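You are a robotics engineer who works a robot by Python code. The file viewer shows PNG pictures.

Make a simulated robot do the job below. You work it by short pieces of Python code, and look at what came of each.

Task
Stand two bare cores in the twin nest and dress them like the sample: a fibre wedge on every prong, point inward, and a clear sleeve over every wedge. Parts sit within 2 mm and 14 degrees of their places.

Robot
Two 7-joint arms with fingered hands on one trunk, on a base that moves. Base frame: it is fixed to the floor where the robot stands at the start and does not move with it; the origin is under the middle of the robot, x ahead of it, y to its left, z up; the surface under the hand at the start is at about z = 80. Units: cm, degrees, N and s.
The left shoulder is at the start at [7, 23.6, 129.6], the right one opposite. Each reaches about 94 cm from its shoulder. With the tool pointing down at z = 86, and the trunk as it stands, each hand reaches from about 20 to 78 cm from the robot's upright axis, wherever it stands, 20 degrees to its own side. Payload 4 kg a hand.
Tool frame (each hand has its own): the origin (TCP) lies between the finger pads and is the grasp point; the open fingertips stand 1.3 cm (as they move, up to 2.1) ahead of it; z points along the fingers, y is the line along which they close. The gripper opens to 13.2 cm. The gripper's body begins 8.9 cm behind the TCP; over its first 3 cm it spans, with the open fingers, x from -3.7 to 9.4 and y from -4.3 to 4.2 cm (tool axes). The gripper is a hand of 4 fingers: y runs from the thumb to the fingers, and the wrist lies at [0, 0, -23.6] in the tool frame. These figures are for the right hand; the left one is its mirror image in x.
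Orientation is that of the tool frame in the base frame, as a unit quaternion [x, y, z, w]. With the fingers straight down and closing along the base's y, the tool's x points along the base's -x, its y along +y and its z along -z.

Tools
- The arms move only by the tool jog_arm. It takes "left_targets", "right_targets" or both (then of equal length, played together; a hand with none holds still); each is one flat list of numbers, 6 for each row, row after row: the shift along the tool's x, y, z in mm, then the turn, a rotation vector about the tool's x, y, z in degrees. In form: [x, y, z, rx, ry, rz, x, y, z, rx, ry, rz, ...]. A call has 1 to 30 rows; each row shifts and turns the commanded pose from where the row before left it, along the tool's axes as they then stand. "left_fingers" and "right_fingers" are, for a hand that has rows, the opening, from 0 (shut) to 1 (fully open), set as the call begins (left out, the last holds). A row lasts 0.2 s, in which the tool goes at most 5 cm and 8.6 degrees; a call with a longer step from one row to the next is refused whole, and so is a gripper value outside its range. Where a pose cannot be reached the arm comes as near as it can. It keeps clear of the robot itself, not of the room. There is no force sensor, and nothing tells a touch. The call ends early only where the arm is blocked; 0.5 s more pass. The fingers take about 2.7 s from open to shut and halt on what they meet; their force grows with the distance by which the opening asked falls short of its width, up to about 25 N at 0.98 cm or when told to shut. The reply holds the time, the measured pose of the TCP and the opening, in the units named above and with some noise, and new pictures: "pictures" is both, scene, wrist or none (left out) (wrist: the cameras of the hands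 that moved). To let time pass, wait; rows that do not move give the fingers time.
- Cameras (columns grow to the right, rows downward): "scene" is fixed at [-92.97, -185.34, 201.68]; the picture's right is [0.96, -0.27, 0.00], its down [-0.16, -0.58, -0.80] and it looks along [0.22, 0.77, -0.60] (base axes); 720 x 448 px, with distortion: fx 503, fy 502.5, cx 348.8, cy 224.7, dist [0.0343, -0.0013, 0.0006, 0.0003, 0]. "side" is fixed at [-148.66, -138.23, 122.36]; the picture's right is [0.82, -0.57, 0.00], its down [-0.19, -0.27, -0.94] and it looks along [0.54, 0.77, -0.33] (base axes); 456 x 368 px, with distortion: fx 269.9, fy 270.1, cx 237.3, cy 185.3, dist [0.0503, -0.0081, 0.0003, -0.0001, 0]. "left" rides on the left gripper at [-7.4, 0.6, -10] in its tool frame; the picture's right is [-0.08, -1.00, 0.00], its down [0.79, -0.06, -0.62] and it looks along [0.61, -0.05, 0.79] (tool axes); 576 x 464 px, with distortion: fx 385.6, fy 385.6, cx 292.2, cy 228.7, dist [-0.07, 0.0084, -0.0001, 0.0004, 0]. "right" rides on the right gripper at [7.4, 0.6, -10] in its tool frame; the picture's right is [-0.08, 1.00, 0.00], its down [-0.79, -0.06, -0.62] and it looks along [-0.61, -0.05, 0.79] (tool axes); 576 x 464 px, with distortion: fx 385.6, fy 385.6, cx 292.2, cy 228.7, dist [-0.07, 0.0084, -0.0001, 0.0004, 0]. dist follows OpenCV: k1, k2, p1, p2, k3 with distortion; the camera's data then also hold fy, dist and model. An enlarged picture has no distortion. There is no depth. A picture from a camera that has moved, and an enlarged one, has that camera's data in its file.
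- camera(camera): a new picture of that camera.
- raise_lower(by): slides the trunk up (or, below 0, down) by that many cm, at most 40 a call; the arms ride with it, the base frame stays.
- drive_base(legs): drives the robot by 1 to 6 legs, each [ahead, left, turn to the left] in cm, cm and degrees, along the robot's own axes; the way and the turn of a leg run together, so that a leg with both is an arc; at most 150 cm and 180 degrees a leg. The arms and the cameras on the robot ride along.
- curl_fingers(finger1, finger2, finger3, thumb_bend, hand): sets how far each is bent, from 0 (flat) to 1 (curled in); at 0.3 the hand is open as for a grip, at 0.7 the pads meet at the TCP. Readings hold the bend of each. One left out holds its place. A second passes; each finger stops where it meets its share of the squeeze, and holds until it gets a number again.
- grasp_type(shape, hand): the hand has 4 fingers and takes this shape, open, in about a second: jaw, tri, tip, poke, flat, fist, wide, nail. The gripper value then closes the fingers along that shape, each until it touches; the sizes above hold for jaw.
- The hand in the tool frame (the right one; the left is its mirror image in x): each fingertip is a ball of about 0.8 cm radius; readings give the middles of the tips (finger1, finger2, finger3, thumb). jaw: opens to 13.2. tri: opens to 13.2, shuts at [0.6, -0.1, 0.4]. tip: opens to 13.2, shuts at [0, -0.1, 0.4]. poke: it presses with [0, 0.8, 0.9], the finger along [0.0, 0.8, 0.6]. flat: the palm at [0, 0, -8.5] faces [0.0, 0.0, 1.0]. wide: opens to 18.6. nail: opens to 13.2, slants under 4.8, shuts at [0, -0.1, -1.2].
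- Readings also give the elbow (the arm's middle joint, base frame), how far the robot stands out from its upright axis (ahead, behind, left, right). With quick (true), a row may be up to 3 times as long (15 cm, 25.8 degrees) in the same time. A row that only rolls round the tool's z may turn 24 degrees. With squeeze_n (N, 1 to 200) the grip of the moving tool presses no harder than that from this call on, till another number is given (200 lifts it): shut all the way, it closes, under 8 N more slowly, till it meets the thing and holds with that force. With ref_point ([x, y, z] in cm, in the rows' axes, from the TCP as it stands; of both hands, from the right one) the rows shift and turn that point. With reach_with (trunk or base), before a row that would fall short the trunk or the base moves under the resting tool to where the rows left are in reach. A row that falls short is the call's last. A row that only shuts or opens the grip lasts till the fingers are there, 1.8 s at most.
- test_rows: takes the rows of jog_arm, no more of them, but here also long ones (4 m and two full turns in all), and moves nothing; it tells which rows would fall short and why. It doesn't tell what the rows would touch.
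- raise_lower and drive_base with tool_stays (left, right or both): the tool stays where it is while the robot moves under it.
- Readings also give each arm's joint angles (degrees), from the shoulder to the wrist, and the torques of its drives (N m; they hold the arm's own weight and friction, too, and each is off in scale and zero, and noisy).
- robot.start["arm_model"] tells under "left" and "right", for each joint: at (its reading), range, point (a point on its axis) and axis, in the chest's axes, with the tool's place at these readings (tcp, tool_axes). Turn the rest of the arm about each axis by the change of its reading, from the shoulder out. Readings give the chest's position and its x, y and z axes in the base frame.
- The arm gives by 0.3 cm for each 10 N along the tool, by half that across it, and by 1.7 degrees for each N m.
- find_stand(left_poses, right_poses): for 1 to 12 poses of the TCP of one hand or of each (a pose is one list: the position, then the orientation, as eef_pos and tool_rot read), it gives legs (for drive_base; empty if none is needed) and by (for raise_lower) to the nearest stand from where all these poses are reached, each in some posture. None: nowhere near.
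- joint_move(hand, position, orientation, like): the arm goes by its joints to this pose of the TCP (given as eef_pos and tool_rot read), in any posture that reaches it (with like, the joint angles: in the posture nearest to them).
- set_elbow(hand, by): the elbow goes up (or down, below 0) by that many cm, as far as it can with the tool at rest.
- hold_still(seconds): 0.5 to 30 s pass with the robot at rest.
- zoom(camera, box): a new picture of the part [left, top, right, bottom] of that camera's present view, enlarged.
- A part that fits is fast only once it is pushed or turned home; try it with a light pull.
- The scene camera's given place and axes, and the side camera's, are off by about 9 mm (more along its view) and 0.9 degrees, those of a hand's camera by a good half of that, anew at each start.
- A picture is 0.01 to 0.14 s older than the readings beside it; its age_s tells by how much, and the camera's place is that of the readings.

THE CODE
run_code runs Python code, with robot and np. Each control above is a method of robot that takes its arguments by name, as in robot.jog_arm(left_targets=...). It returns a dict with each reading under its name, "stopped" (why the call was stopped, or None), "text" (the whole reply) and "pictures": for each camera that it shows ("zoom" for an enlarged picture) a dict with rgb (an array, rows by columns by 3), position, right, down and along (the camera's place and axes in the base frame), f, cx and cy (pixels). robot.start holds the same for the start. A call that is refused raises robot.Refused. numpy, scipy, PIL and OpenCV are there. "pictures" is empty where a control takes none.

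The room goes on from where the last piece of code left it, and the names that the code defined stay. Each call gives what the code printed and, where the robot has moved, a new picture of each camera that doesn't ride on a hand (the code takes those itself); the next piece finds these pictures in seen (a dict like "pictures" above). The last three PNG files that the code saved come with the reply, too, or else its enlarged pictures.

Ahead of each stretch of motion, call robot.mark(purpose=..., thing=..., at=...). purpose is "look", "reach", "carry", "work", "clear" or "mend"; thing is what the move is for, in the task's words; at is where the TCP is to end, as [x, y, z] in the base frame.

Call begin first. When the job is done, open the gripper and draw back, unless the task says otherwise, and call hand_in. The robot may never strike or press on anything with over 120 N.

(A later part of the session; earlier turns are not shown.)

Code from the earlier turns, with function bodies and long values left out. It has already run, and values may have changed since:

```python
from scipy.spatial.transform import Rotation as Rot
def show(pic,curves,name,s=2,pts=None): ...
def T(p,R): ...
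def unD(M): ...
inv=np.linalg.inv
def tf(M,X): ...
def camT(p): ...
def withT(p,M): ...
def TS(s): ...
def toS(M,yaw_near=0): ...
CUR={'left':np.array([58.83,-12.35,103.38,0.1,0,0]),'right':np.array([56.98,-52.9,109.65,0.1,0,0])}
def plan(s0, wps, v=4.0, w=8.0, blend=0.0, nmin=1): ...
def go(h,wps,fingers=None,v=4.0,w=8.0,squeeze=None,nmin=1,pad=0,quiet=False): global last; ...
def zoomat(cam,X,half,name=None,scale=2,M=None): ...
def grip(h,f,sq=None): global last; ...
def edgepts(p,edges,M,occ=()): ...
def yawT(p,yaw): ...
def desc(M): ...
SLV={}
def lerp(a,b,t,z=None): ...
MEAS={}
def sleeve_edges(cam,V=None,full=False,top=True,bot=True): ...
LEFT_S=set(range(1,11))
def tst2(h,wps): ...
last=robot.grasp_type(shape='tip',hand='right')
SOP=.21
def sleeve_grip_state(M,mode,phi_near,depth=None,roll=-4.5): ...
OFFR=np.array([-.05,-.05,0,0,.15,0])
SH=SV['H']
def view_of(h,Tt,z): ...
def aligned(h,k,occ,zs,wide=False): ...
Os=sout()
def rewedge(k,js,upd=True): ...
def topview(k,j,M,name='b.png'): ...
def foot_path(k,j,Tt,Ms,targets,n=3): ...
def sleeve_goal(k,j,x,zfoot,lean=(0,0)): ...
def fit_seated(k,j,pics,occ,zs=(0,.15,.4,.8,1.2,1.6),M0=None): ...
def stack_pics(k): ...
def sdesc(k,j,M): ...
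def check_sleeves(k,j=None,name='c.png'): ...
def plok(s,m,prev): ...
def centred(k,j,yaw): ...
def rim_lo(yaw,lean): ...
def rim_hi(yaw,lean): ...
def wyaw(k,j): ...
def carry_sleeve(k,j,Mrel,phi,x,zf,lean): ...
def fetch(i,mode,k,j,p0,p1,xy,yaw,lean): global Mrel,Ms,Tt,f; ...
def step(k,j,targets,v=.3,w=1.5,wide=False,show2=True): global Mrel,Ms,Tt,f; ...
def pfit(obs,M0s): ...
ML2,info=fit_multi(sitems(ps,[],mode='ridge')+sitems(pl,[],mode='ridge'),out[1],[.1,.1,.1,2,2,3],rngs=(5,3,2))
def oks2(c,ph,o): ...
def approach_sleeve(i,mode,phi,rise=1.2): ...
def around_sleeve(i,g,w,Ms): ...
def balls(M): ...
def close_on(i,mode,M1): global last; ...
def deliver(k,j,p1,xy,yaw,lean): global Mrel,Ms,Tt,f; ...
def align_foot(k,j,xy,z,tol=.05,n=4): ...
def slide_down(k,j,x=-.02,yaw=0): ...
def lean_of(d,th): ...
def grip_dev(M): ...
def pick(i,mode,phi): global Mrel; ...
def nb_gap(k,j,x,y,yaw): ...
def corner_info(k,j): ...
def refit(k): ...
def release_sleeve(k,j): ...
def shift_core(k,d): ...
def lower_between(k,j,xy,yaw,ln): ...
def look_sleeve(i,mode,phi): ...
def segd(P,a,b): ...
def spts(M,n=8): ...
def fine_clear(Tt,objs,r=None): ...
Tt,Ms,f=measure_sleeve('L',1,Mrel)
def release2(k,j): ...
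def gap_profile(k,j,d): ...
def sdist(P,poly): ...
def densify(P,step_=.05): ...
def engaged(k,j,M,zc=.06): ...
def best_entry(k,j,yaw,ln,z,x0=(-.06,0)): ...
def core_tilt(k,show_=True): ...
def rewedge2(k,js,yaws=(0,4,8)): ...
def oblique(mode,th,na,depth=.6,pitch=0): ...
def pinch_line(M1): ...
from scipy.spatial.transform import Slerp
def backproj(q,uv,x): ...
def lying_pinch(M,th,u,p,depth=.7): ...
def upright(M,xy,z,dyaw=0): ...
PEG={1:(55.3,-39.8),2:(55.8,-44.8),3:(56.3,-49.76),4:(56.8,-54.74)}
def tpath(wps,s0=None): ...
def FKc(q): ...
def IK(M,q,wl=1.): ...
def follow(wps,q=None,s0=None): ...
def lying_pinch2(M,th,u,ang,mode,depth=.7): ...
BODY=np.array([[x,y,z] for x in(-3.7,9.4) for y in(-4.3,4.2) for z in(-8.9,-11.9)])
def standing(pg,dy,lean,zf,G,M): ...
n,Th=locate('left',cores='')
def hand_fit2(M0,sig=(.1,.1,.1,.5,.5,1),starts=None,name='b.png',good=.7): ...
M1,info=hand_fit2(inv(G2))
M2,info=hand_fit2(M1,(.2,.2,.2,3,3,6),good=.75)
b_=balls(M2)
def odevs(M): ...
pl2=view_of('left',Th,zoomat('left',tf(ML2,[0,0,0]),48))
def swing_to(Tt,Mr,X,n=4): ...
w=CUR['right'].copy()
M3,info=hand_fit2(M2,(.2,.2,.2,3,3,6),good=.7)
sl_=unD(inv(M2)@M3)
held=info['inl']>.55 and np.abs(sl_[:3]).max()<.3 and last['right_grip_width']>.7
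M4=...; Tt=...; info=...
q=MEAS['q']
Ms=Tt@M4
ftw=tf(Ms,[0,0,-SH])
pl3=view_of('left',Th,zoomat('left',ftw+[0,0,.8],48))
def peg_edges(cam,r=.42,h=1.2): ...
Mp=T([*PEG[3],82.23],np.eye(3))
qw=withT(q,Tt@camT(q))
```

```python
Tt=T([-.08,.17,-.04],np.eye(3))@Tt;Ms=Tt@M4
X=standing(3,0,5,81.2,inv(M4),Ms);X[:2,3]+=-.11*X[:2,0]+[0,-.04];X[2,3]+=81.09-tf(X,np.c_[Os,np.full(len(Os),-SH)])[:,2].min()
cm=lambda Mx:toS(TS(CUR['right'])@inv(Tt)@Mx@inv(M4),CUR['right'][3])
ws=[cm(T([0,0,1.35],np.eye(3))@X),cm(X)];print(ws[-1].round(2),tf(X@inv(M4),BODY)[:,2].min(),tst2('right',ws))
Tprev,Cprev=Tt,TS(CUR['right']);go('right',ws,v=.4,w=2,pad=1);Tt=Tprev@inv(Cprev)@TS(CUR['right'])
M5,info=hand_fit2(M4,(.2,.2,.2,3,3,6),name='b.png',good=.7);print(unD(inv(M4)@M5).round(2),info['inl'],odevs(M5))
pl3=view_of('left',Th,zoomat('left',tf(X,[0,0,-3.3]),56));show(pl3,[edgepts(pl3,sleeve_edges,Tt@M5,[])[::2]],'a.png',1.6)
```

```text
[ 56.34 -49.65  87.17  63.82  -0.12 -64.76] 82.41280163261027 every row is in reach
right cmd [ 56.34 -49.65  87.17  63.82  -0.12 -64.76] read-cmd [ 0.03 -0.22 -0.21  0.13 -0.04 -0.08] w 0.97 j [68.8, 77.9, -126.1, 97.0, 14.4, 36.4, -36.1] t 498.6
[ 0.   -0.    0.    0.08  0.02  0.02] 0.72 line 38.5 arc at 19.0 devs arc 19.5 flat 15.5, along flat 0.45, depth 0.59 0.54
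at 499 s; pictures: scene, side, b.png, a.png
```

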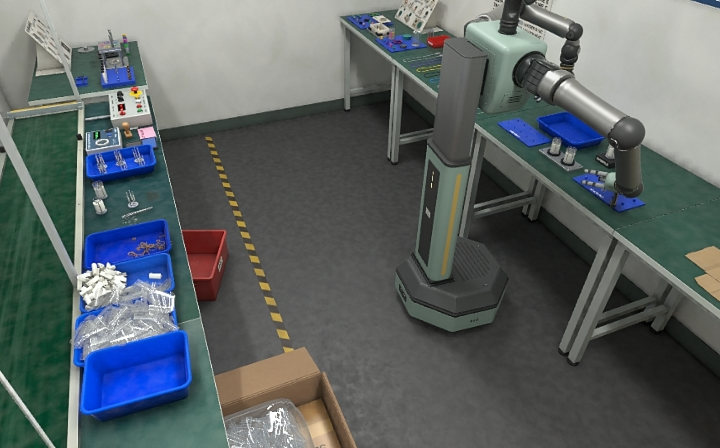

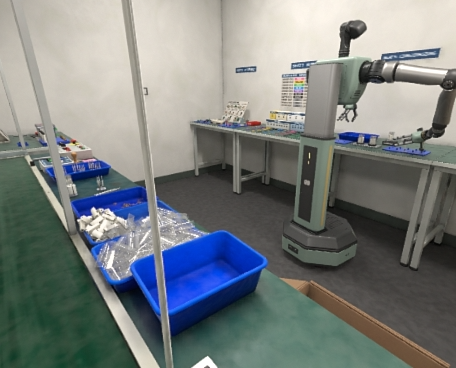

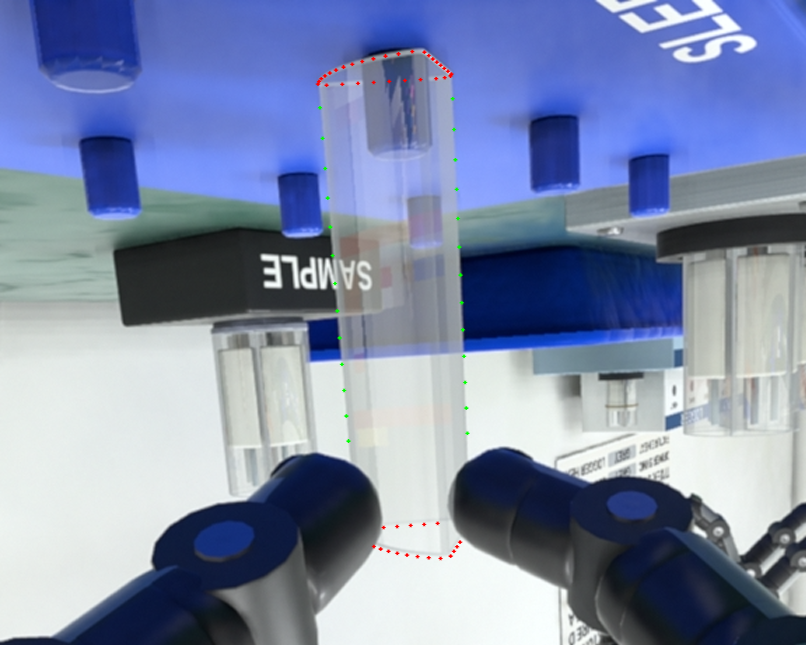

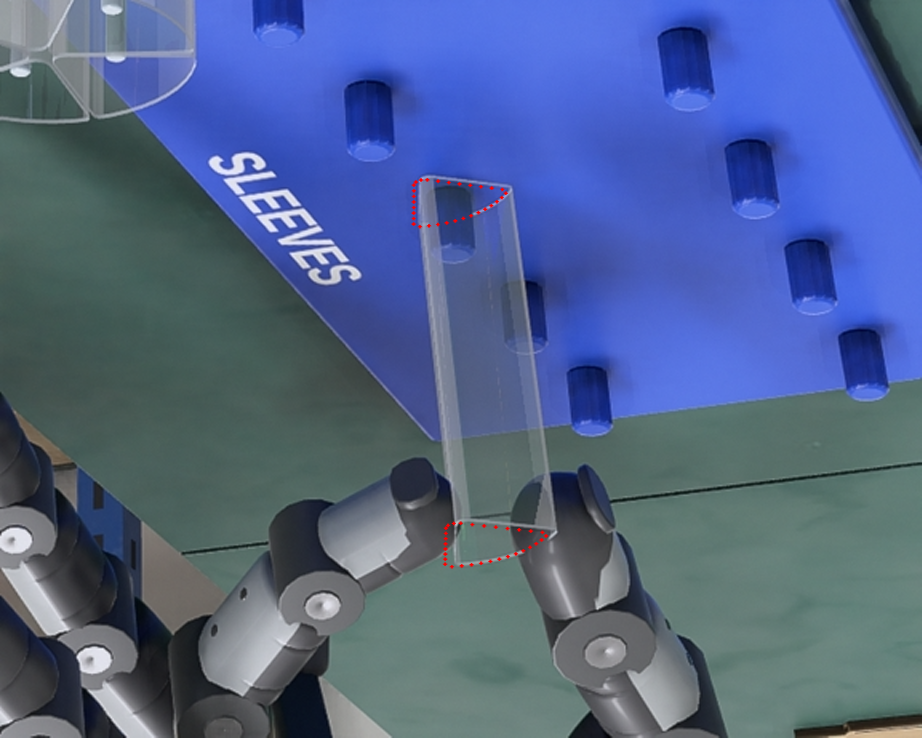

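```python
Tt=T([.12,.0,-.04],np.eye(3))@Tt
grip('right',SOP+.02)
U=upright(Tt@M5,tf(Tt@M5,[0,0,-SH])[:2],87.57)
M6,info=hand_fit2(inv(Tt)@U,(.2,.2,.2,1,1,5),name='b.png',good=.7);print(desc(Tt@M6).round(2),info)
pl3=view_of('left',Th,zoomat('left',tf(X,[0,0,-3.3]),56));show(pl3,[edgepts(pl3,sleeve_edges,Tt@M6,[])[::2]],'a.png',1.6)
```

```text
right width 2.88 tips [0.0, 2.29, 0.64] [0.05, -2.51, 0.32] None t 500.3
[ 56.32 -49.7   87.6  -66.82  -0.53  -0.16] {'inl': 0.78, 'per': [(0.9, 62), (0.77, 62), (0.56, 32)], 'sq': 0.0}
at 500 s; pictures: scene, side, b.png, a.png
```

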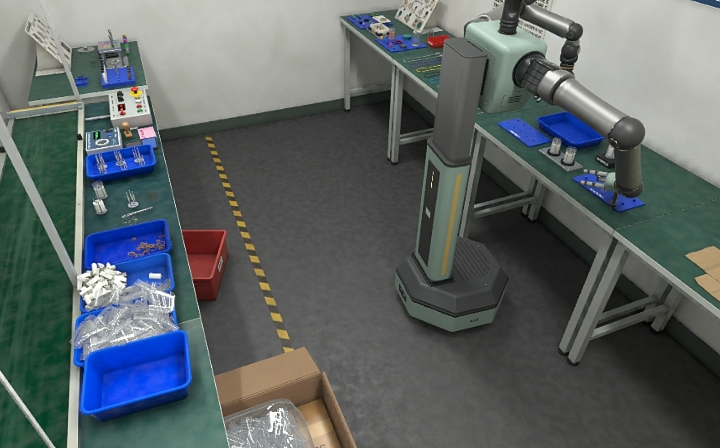

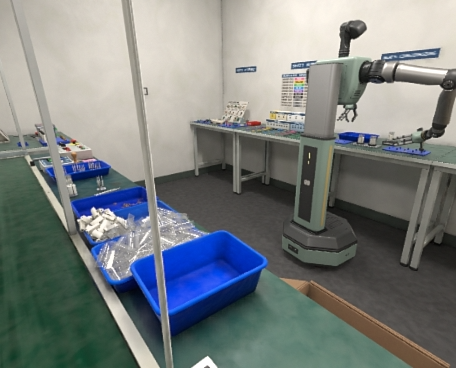

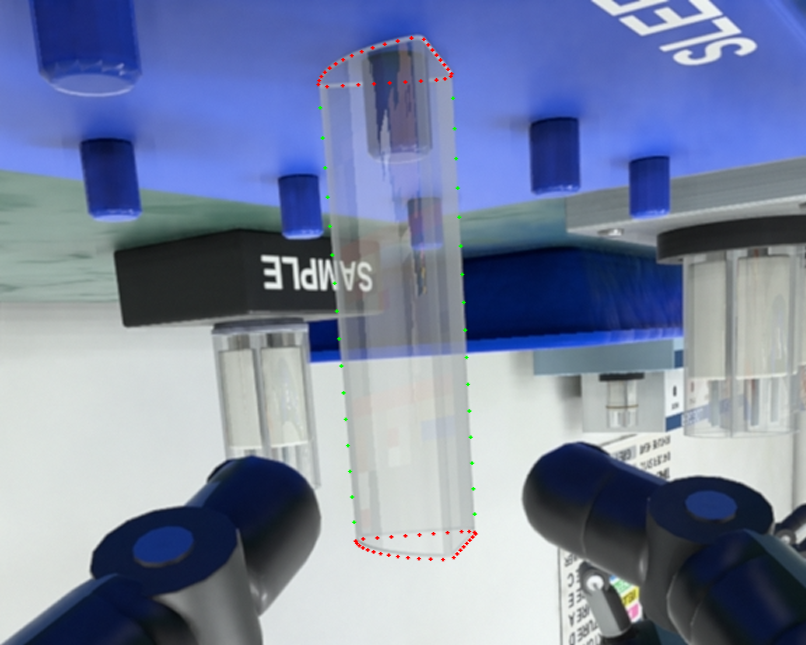

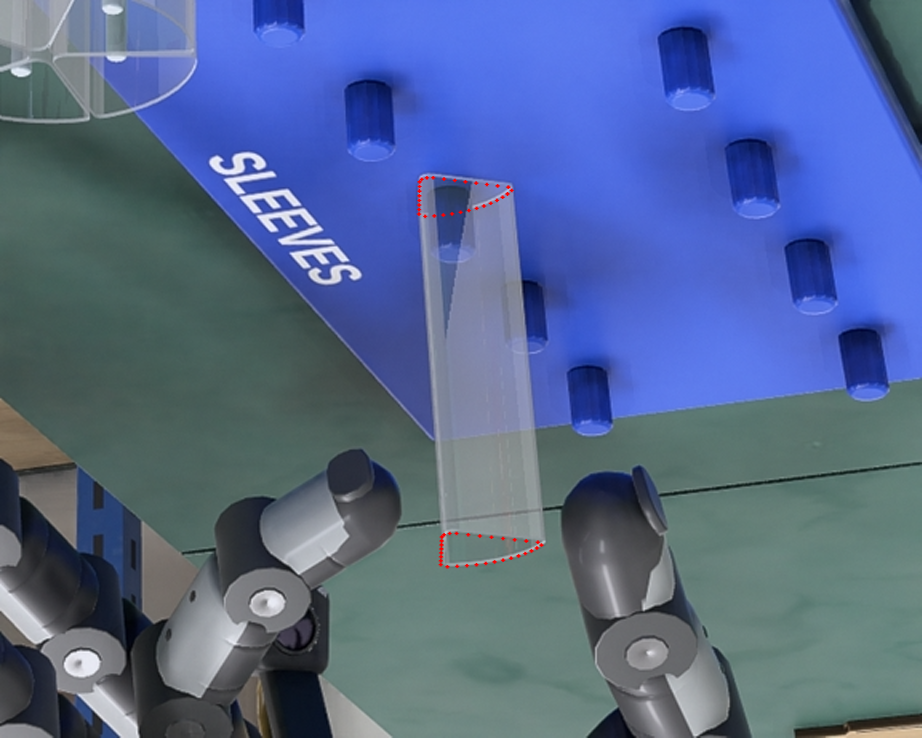

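```python
SLV[2]=yawT(np.r_[(Tt@M6)[:2,3],87.57],desc(Tt@M6)[3]);LEFT_S.add(2)
g=sleeve_grip_state(SLV[2],1,113);hv=g-OFFR;hv[2]+=1.8
m=lerp(CUR['right'],hv,.3,CUR['right'][2]+1.5);wps=[m,hv]
fc=min(fine_clear(Tt@inv(TS(CUR['right']))@TS(s),{2:SLV[2]})[2][0] for s in plan(CUR['right'],wps,.3,3));t=tst2('right',wps);print(fc,t,hv.round(1));assert fc>.25 and t.startswith('every')
robot.mark(purpose='reach',thing='clear sleeve',at=[float(x) for x in g[:3]])
go('right',wps,v=1.,w=7.5,pad=1)
g,w,M=look_sleeve(2,1,113);_,M1,d,info=around_sleeve(2,g,w,M);assert info['inl']>.45
Mrel,info=close_on(2,1,M1);print('dev',grip_dev(Mrel))
```

```text
0.56 every row is in reach [ 56.3 -49.6  89.1  23.2  -4.6   0. ]
right cmd [ 56.3  -49.61  89.13  23.18  -4.65   0.  ] read-cmd [ 0.04 -0.29  0.02  0.03 -0.38  0.02] w 2.9 j [91.5, 58.7, -112.3, 109.8, -67.7, -2.0, 26.6] t 503.2
sleeve 2 [-0.28  0.16 -0.07 -0.1  -0.23 -0.17] 0.84
clear (9, None)
before closing [-0.03 -0.02  0.  ] {'inl': 0.74, 'per': [(0.9, 62), (0.68, 62), (0.53, 32)], 'sq': 0.0}
  pinch line: lateral [-0.04 -0.02] depth 0.58 radial -0.09
right width 1.34 tips [0.03, 1.46, 0.47] [0.03, -1.73, 0.45] None t 505.5
in hand [-0.09  0.02  0.13 -0.19 -0.24  0.05] 0.78 balls [[-1.54, -0.06, -0.62], [1.64, -0.04, -0.89]]
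then    [ 0.   -0.01  0.01  0.03 -0.01  0.01] 0.8 balls [[-1.54, -0.05, -0.64], [1.64, -0.04, -0.9]] 1.34
dev (-3.2, -0.9)
at 506 s; pictures: scene, side, b.png
```

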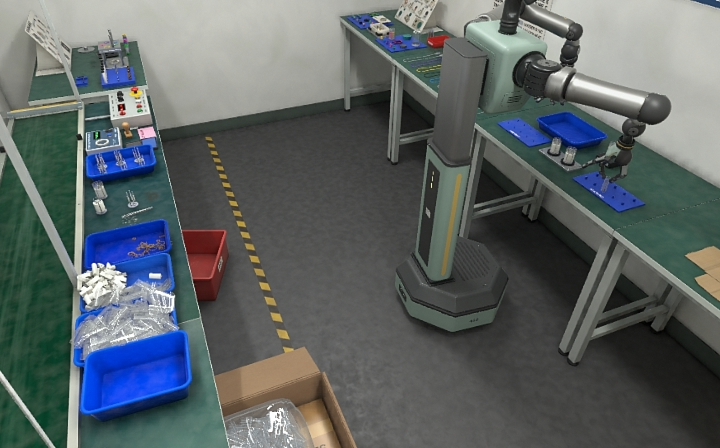

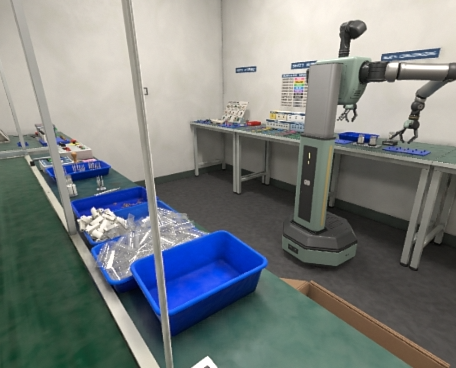

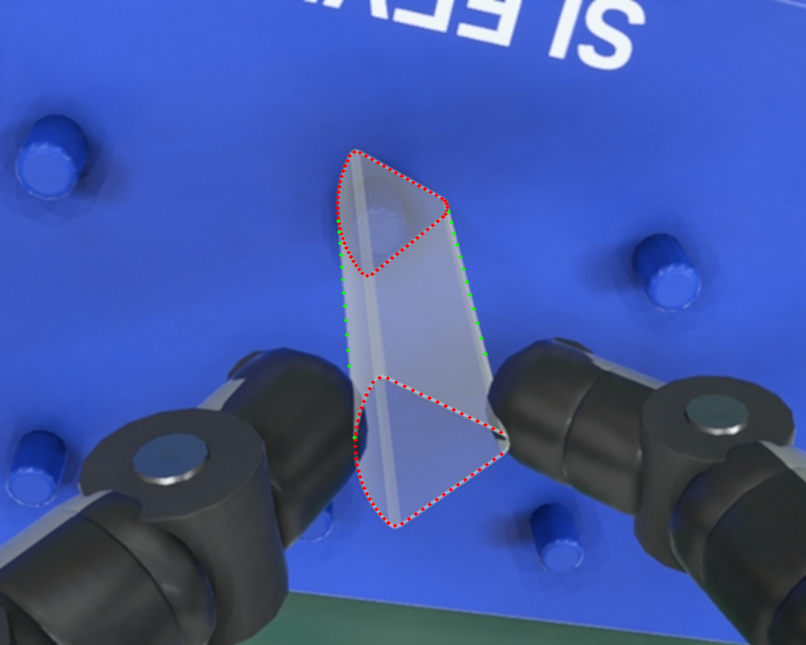

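```python
YW=3.2;LN=(10.,0.)
ys=np.arange(-.16,.16,.02);gs=[min(nb_gap('L',0,.44,y,YW)) for y in ys];Y0=ys[int(np.argmax(gs))];print(wyaw('L',0),Y0,max(gs))
deliver('L',0,158,(.48,Y0),YW,LN);print(grip_dev(Mrel),last['right_fingertips'])
rewedge2('L',[0],(0,));keepM=dict(MEAS);check_sleeves('L');MEAS.update(keepM)
gs=[min(nb_gap('L',0,.44,y,YW)) for y in ys];Y0=ys[int(np.argmax(gs))];print(Y0,max(gs))
```

```text
3.619 0.019999999999999907 0.24
clear (1.26, 'coreR', [56.8, -24.8, 96.0, 63.7, -13.8, -0.7]) (5.32, 'coreL', 1, [56.9, -19.0, 95.2, 70.5]) every row is in reach
right cmd [ 56.92 -18.97  95.24  70.51 -15.29  -0.78] read-cmd [-0.04 -0.08  0.13  0.01 -0.13 -0.12] w 1.34 j [94.5, 12.6, -106.7, 91.1, -70.9, 18.9, 8.6] t 510.3
  foot [ 0.49 -0.07  2.85  3.06 10.5   0.13] rim z 2.7 3.03 0.57 [0.82, 0.76, 0.13, 0.25, 0.22, 0.69] al 0.32 0.68 tries 1
  slip [ 0.01  0.03 -0.03 -0.01  0.31  0.02] room [-0.302] off [-0.03 -0.17  0.17 -0.16 -0.06  0.12] balls [[-0.11, -0.62], [-0.1, -0.87]]
(-5.6, -1.6) [[2.33, 8.94, -0.29], [0.03, 1.46, 0.47], [-2.27, 9.41, -0.46], [0.03, -1.73, 0.45]]
  wedge 0 [-0.02 -0.02 -1.68  3.54 -0.08  0.34] [0.64, 0.79]
   other ('L', 1) top [ 0.02 -0.03 -0.05] foot [ 0.01 -0.01] yaw 1.2 0.53
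   other ('L', 3) top [ 0.    0.   -0.05] foot [0.06 0.02] yaw 1.2 0.59
   other ('L', 4) top [-0.02  0.01 -0.05] foot [ 0.01 -0.03] yaw 5.4 0.64
   other ('L', 2) top [ 0.02 -0.05 -0.05] foot [ 0.04 -0.05] yaw 1.8 0.64
0.0399999999999999 0.25
at 510 s; pictures: scene, side, a.png, c.png
```

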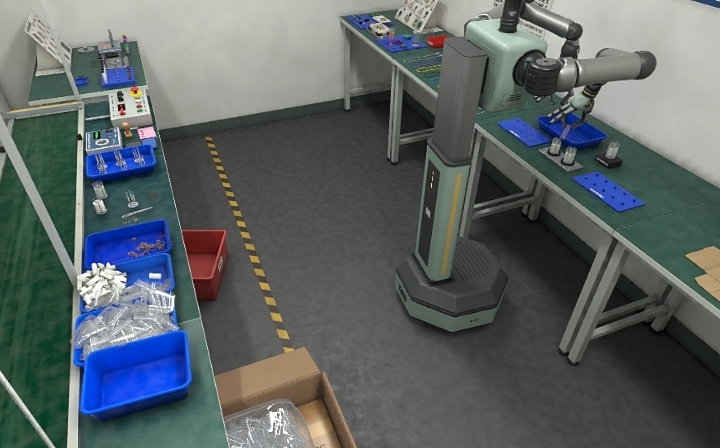

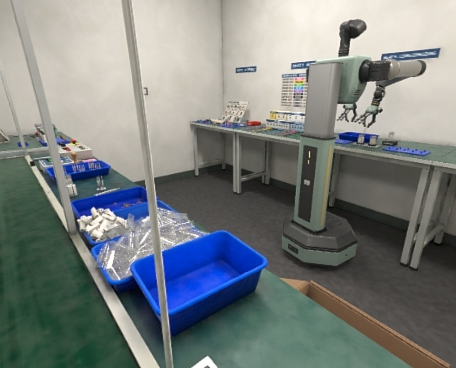

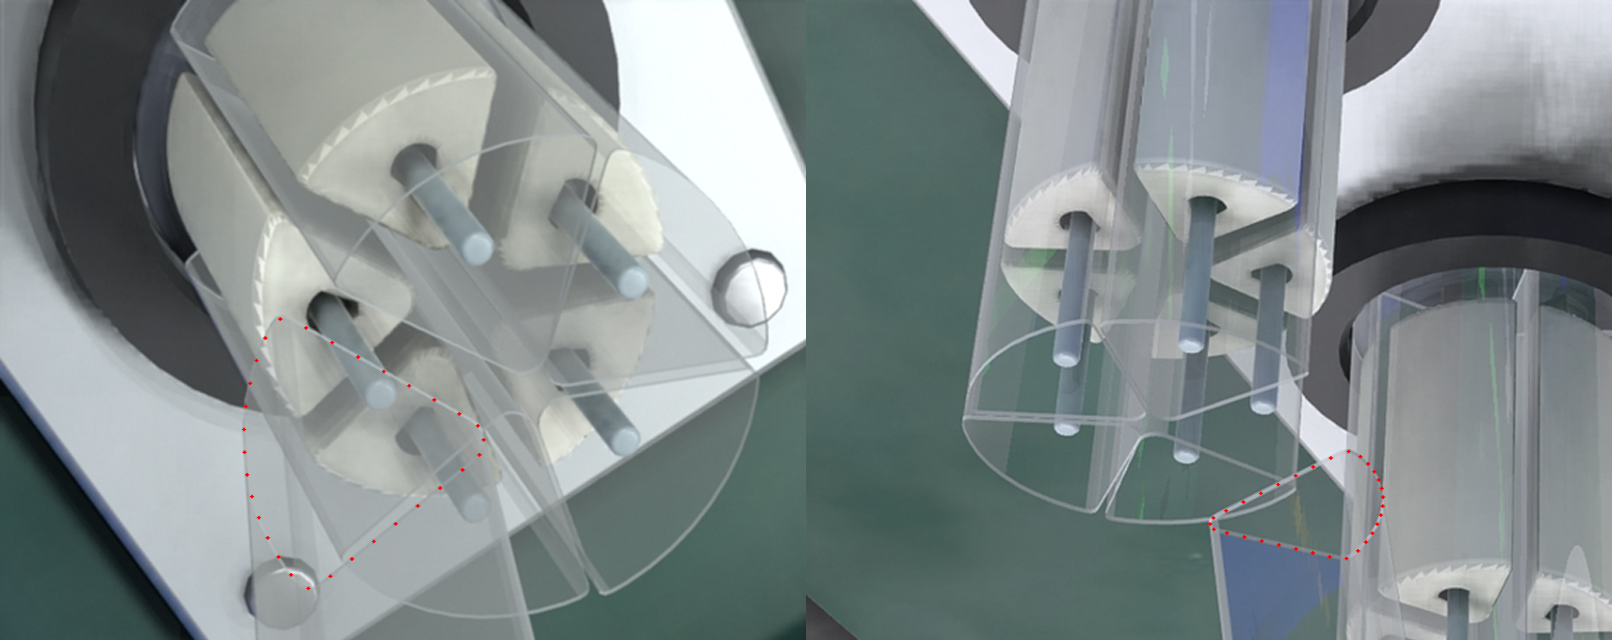

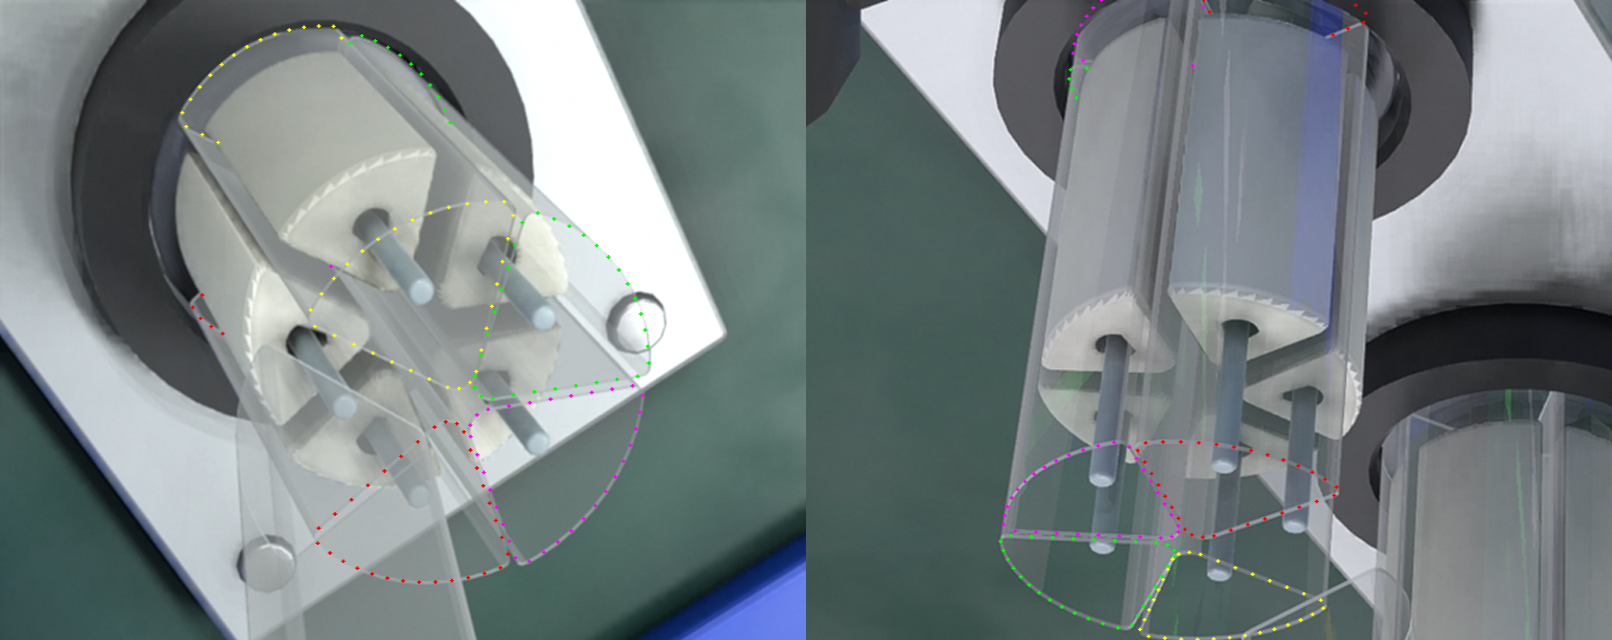

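```python
robot.mark(purpose='carry',thing='clear sleeve',at=[float(x) for x in CUR['right'][:3]+[0,0,-3]])
step('L',0,[(.43,Y0,2.6,YW,*LN),(.43,Y0,2.33,YW,*LN)],v=.3,w=2)
print(f, nb_gap('L',0,f[0],f[1],f[3]))
```

```text
foot [ 0.46 -0.12  2.32  3.17 10.05 -0.2 ] rim z 2.17 2.49 0.61 [0.62, 0.69, 0.07, 0.5, 0.5, 0.79] al 0.39 0.66 tries 1
  slip [-0.    0.01 -0.02 -0.01 -0.01  0.23] room [-0.29] off [-0.07 -0.37  0.18 -0.43 -0.11 -0.05] balls [[-0.11, -0.6], [-0.12, -0.85]]
[ 0.46  -0.124  2.321  3.166 10.052 -0.199] [0.13, 0.39]
at 511 s; pictures: scene, side, a.png, b.png
```

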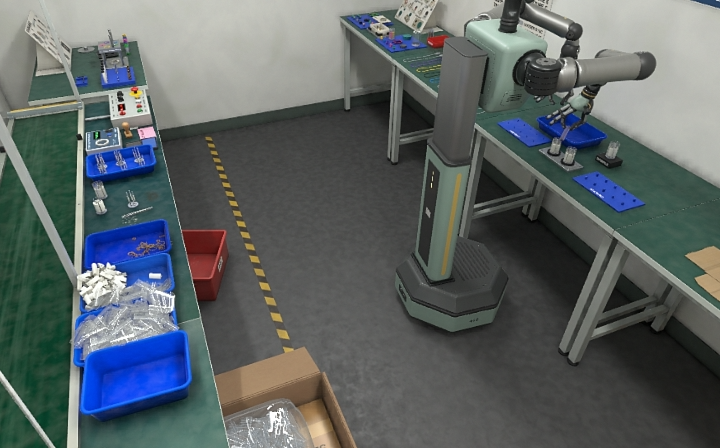

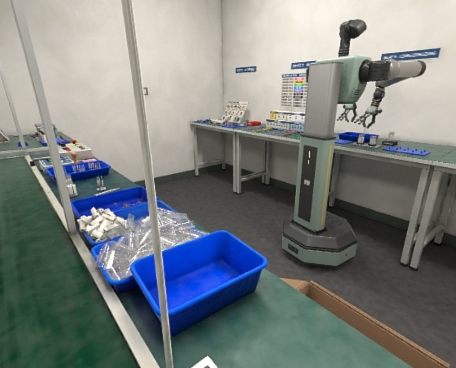

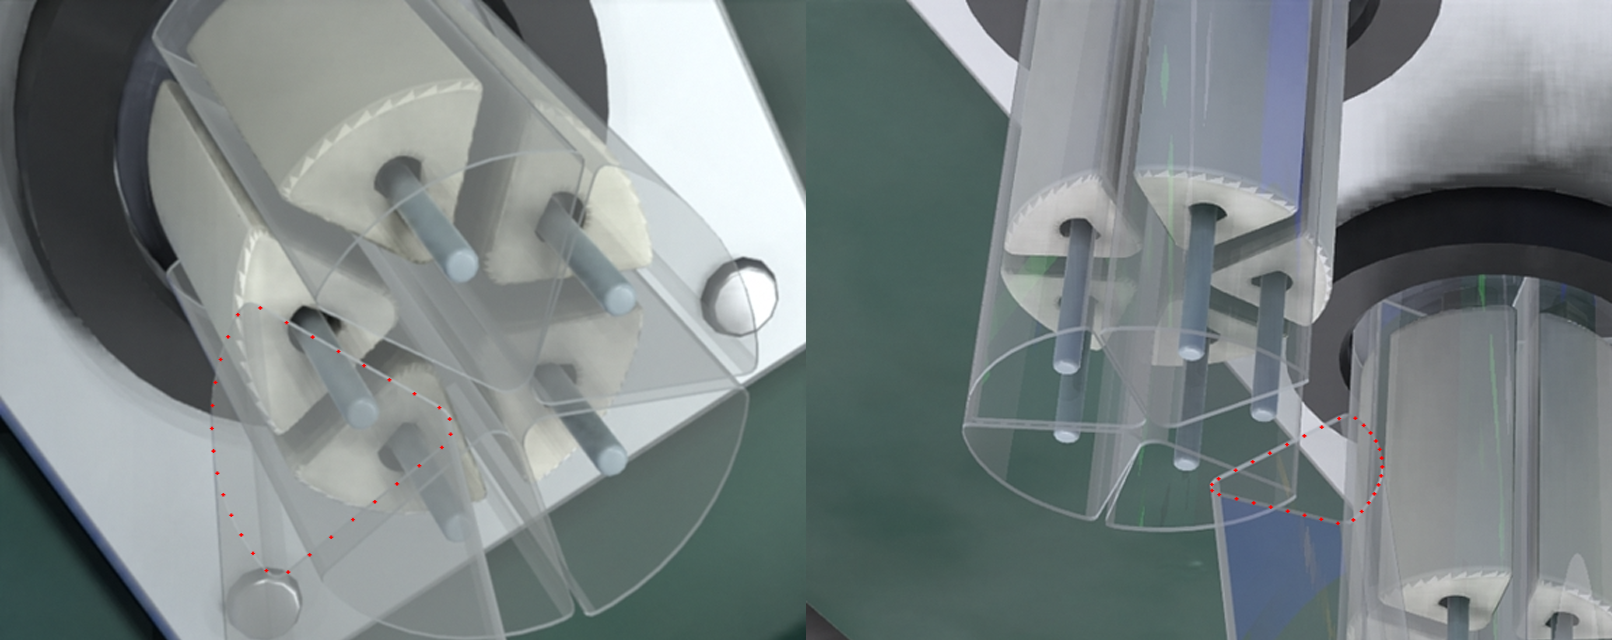

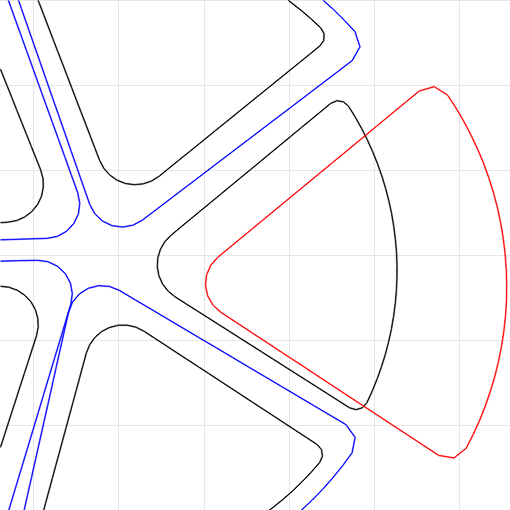

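```python
step('L',0,[(.45,Y0,2.26,YW,*LN)],v=.3,w=2)
print(f, nb_gap('L',0,f[0],f[1],f[3]))
```

```text
foot [ 0.43  0.03  2.22  2.97 10.03 -0.04] rim z 2.07 2.39 0.65 [0.97, 0.77, 0.2, 0.5, 0.54, 0.53] al 0.35 0.68 tries 1
  slip [ 0.   -0.02  0.03  0.04  0.02 -0.16] room [-0.236] off [-0.1  -0.36  0.11 -0.49 -0.12 -0.04] balls [[-0.1, -0.63], [-0.1, -0.87]]
[ 0.425  0.032  2.216  2.966 10.028 -0.045] [0.24, 0.25]
at 512 s; pictures: scene, side, a.png, b.png
```

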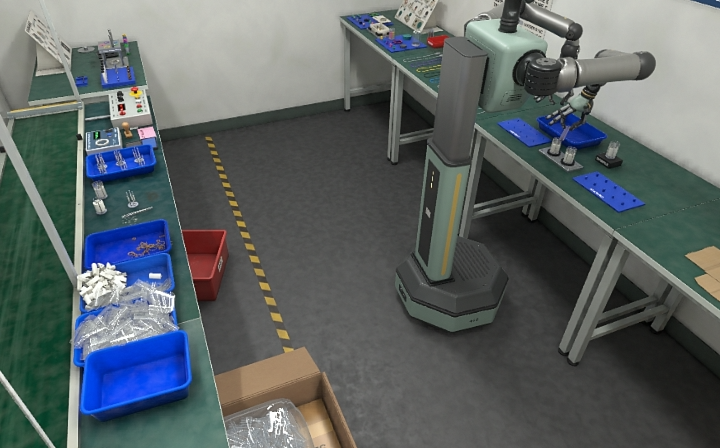

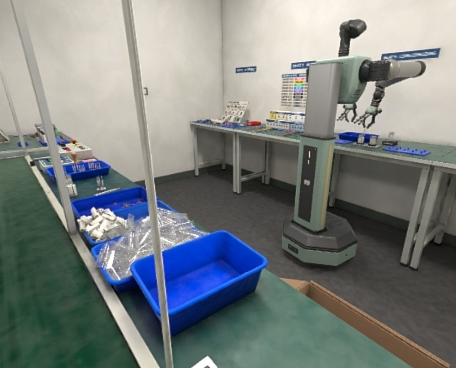

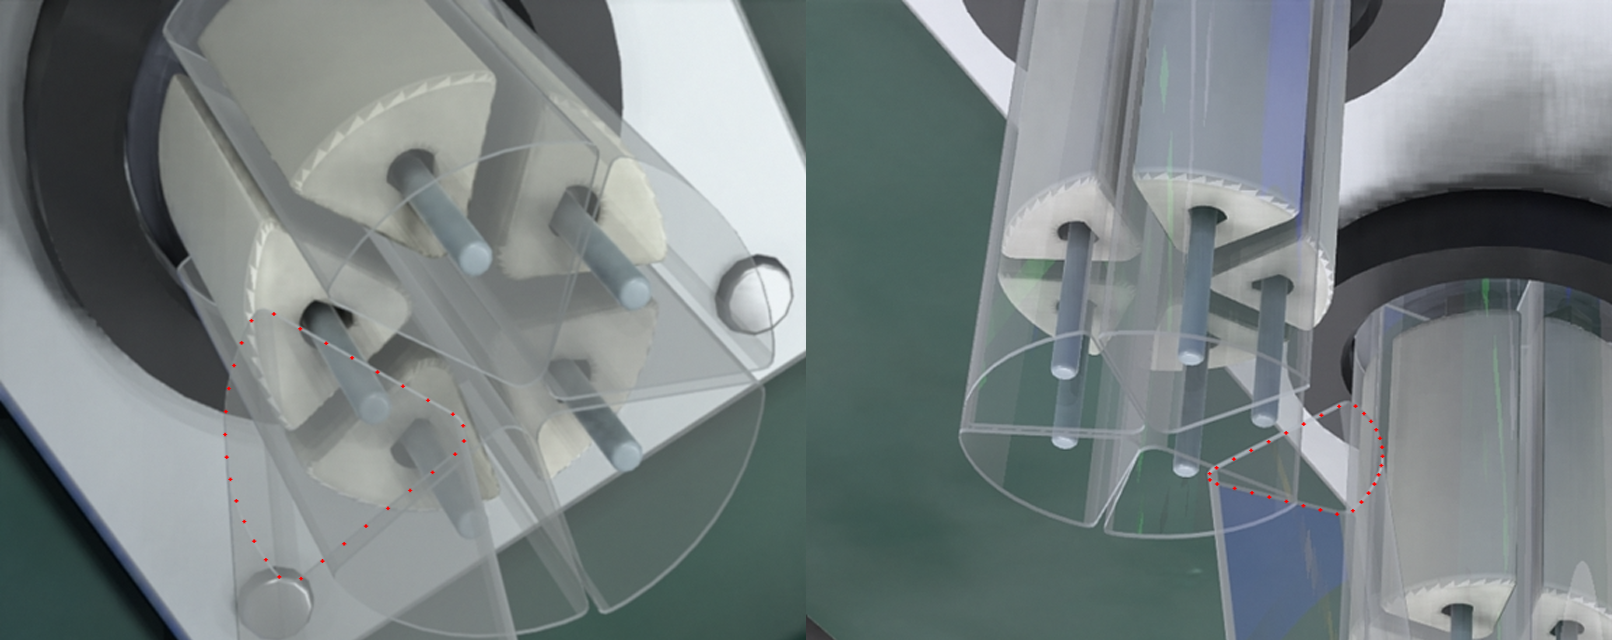

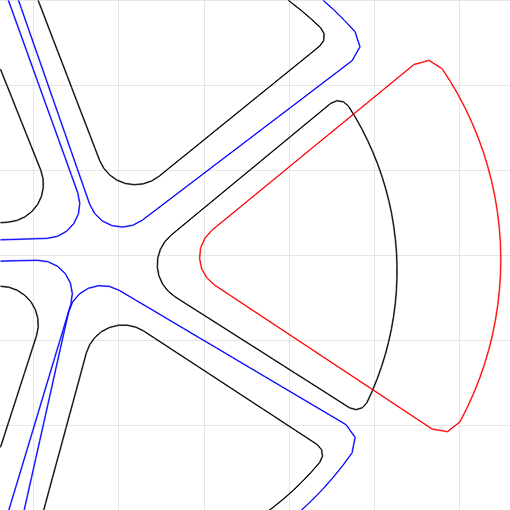

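```python
Mprev=Mrel.copy()
step('L',0,[(.44,Y0,1.85,YW,*LN),(.33,Y0,1.6,YW,*LN)])
print(f, nb_gap('L',0,f[0],f[1],f[3]))
print('slip', (inv(Mprev)@Mrel)[:3,3].round(3))
C0,mm=centred('L',0,YW);print(C0,mm)
```

```text
foot [ 0.39 -0.01  1.56  3.67 10.11  0.29] rim z 1.41 1.73 0.58 [0.59, 0.65, 0.12, 0.5, 0.29, 0.84] al 0.34 0.67 tries 1
  slip [-0.    0.02 -0.03 -0.08 -0.03  0.26] room [-0.2] off [-0.04 -0.43  0.1  -0.28 -0.28  0.12] balls [[-0.12, -0.59], [-0.13, -0.84]]
[ 0.391 -0.01   1.557  3.666 10.113  0.287] [0.2, 0.25]
slip [-0.002  0.024 -0.034]
[-0.062 -0.021] [0.136]
at 513 s; pictures: scene, side, a.png, b.png
```

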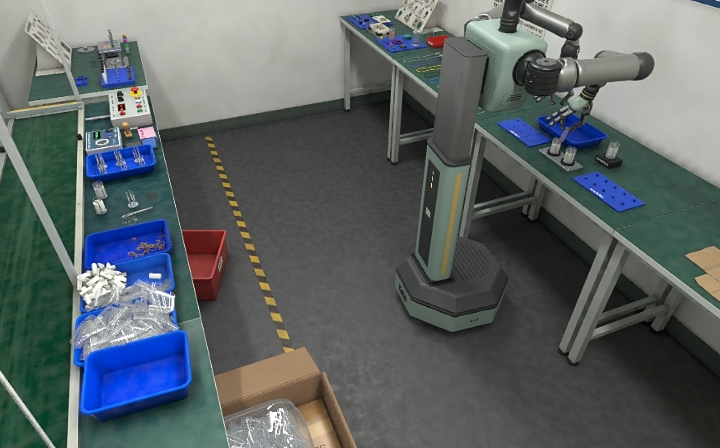

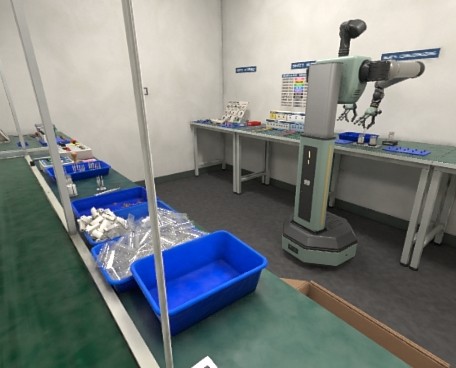

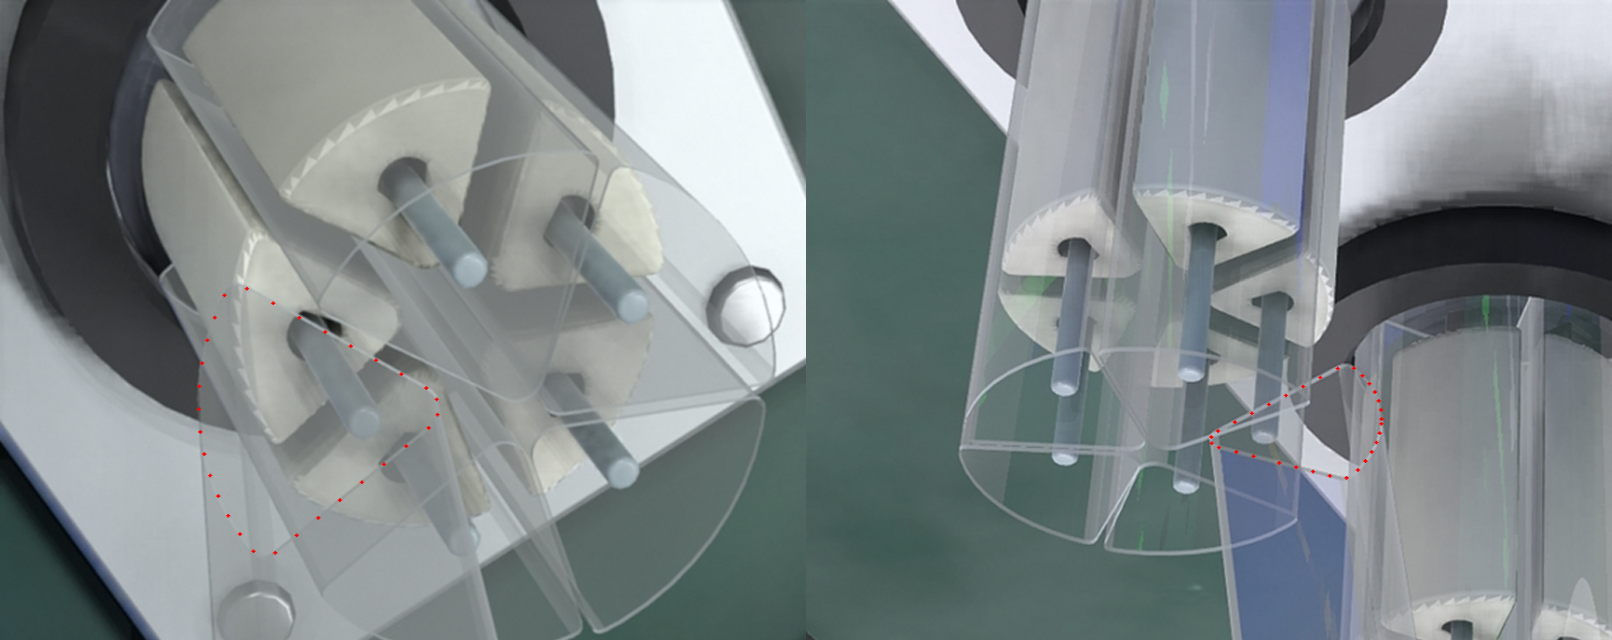

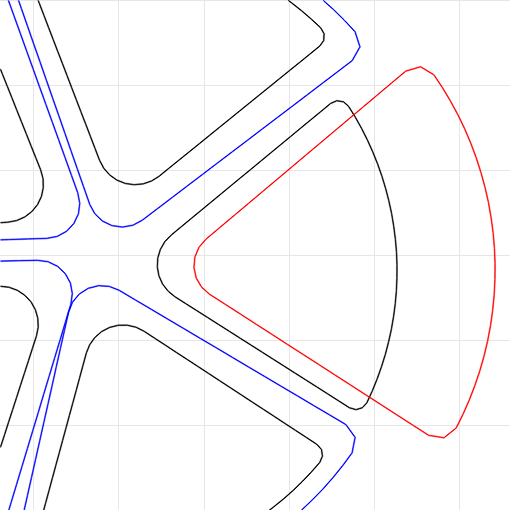

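```python
step('L',0,[(.12,C0[1],1.0,YW,*LN),(C0[0]+.05,C0[1],.36,YW,*LN)])
rewedge2('L',[0],(0,));corner_info('L',0);print(f)
```

```text
foot [-0.08 -0.04  0.37  3.09  9.72  0.02] rim z 0.23 0.53 0.57 [0.95, 0.6, 0.16, 0.48, 0.19, 0.53] al 0.34 0.67 tries 1
  slip [ 0.   -0.02  0.04  0.    0.07 -0.23] room [0.115] off [-0.14 -0.38  0.08 -0.16  0.08  0.14] balls [[-0.1, -0.63], [-0.1, -0.87]]
  wedge 0 [-0.02 -0.03 -1.68  3.77  0.    0.13] [0.59, 0.64]
   {'arc': (0.1, 0.23), 'arcP': (0.12, 0.28), 'flatPc': (0.14, 0.33), 'flatPa': (0.15, 0.51), 'apex': (0.26, 0.53), 'flatMa': (0.16, 0.5), 'flatMc': (0.17, 0.31), 'arcM': (0.13, 0.26)}
[-0.082 -0.04   0.368  3.09   9.719  0.019]
at 516 s; pictures: scene, side, a.png, b.png
```

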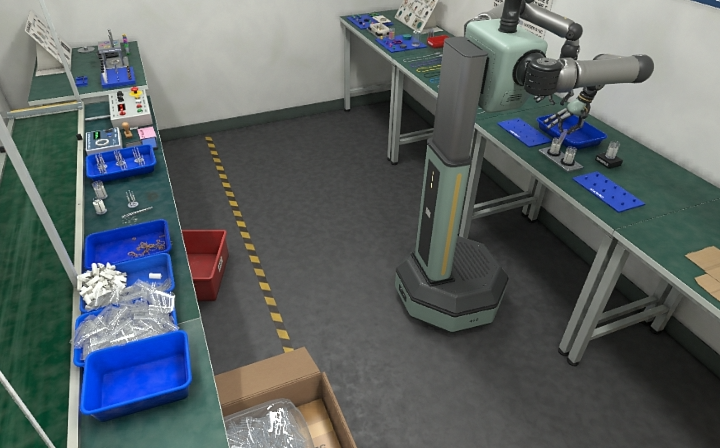

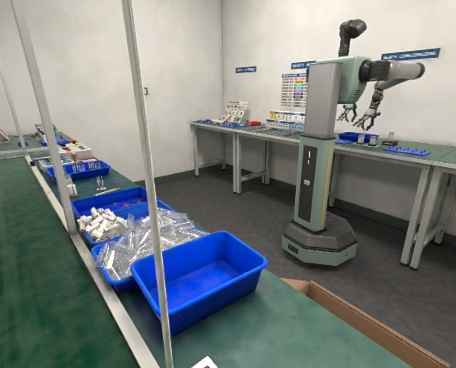

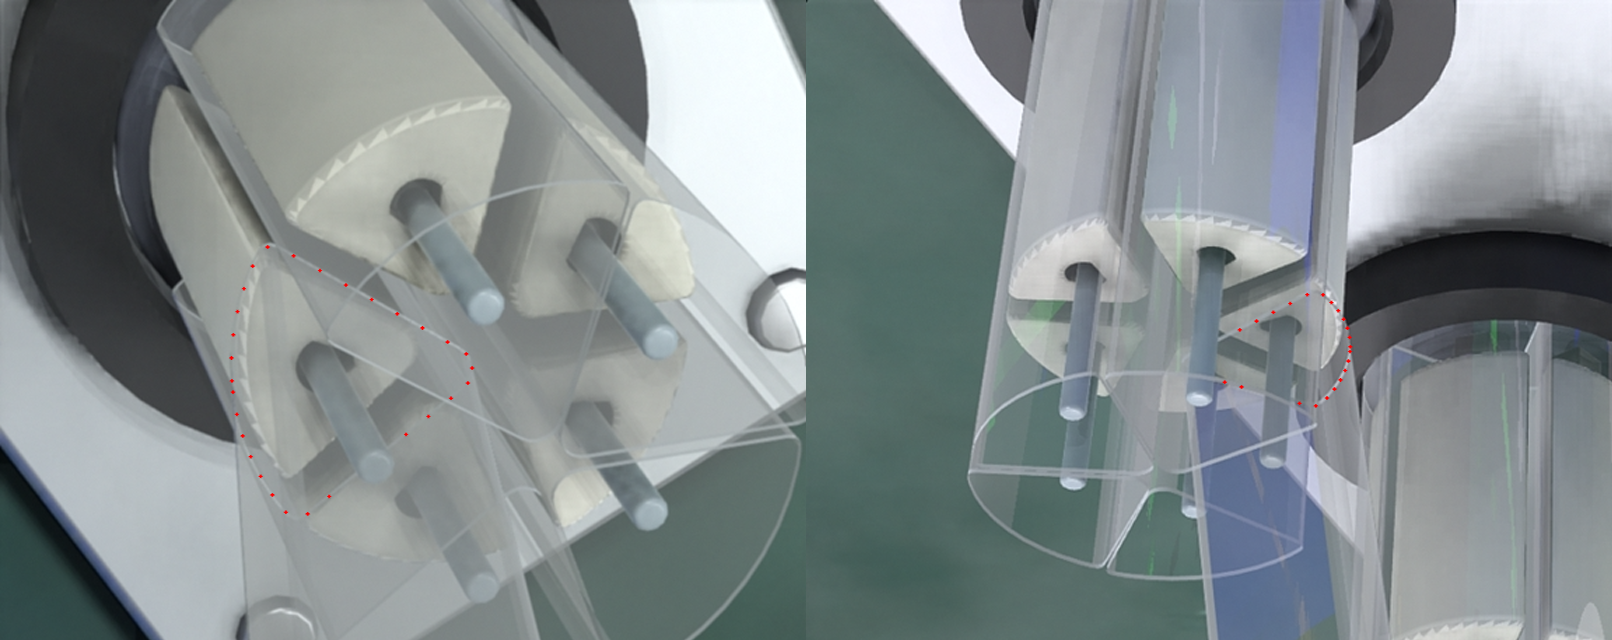

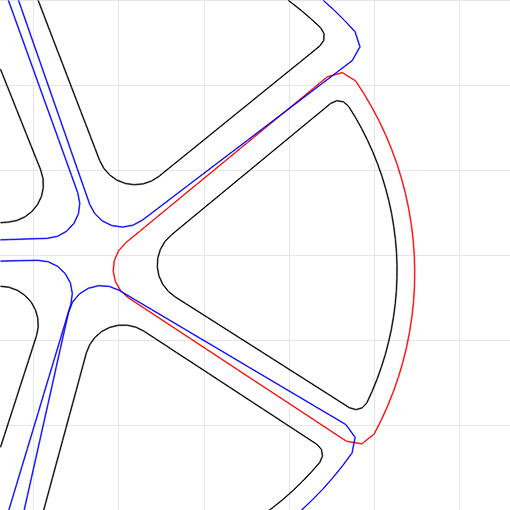

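```python
y=C0[1]
step('L',0,[(C0[0]+.02,y,.16,YW,*LN),(C0[0]-.035,y,.10,YW,*LN),(C0[0]-.035,y,-.02,YW,*LN)])
rewedge2('L',[0],(0,));corner_info('L',0);print(f)
```

```text
foot [-0.09 -0.02  0.06  2.89 10.14  0.53] rim z -0.09 0.23 0.49 [0.54, 0.46, 0.21, 0.68, 0.19, 0.52] al 0.26 0.51 tries 6
  slip [-0.03  0.07 -0.08 -0.27 -0.   -0.03] room [0.1] off [-0.14 -0.38  0.08 -0.16  0.08  0.14] balls [[-0.17, -0.55], [-0.17, -0.8]]
  wedge 0 [-0.04 -0.01 -1.69  2.85 -0.26  0.48] [0.59, 0.76]
   {'arc': (0.11, -0.09), 'arcP': (0.12, -0.05), 'flatPc': (0.14, 0.01), 'flatPa': (0.14, 0.2), 'apex': (0.25, 0.23), 'flatMa': (0.16, 0.2), 'flatMc': (0.16, 0.01), 'arcM': (0.13, -0.04)}
[-0.094 -0.022  0.058  2.887 10.143  0.526]
at 519 s; pictures: scene, side, a.png, b.png
```

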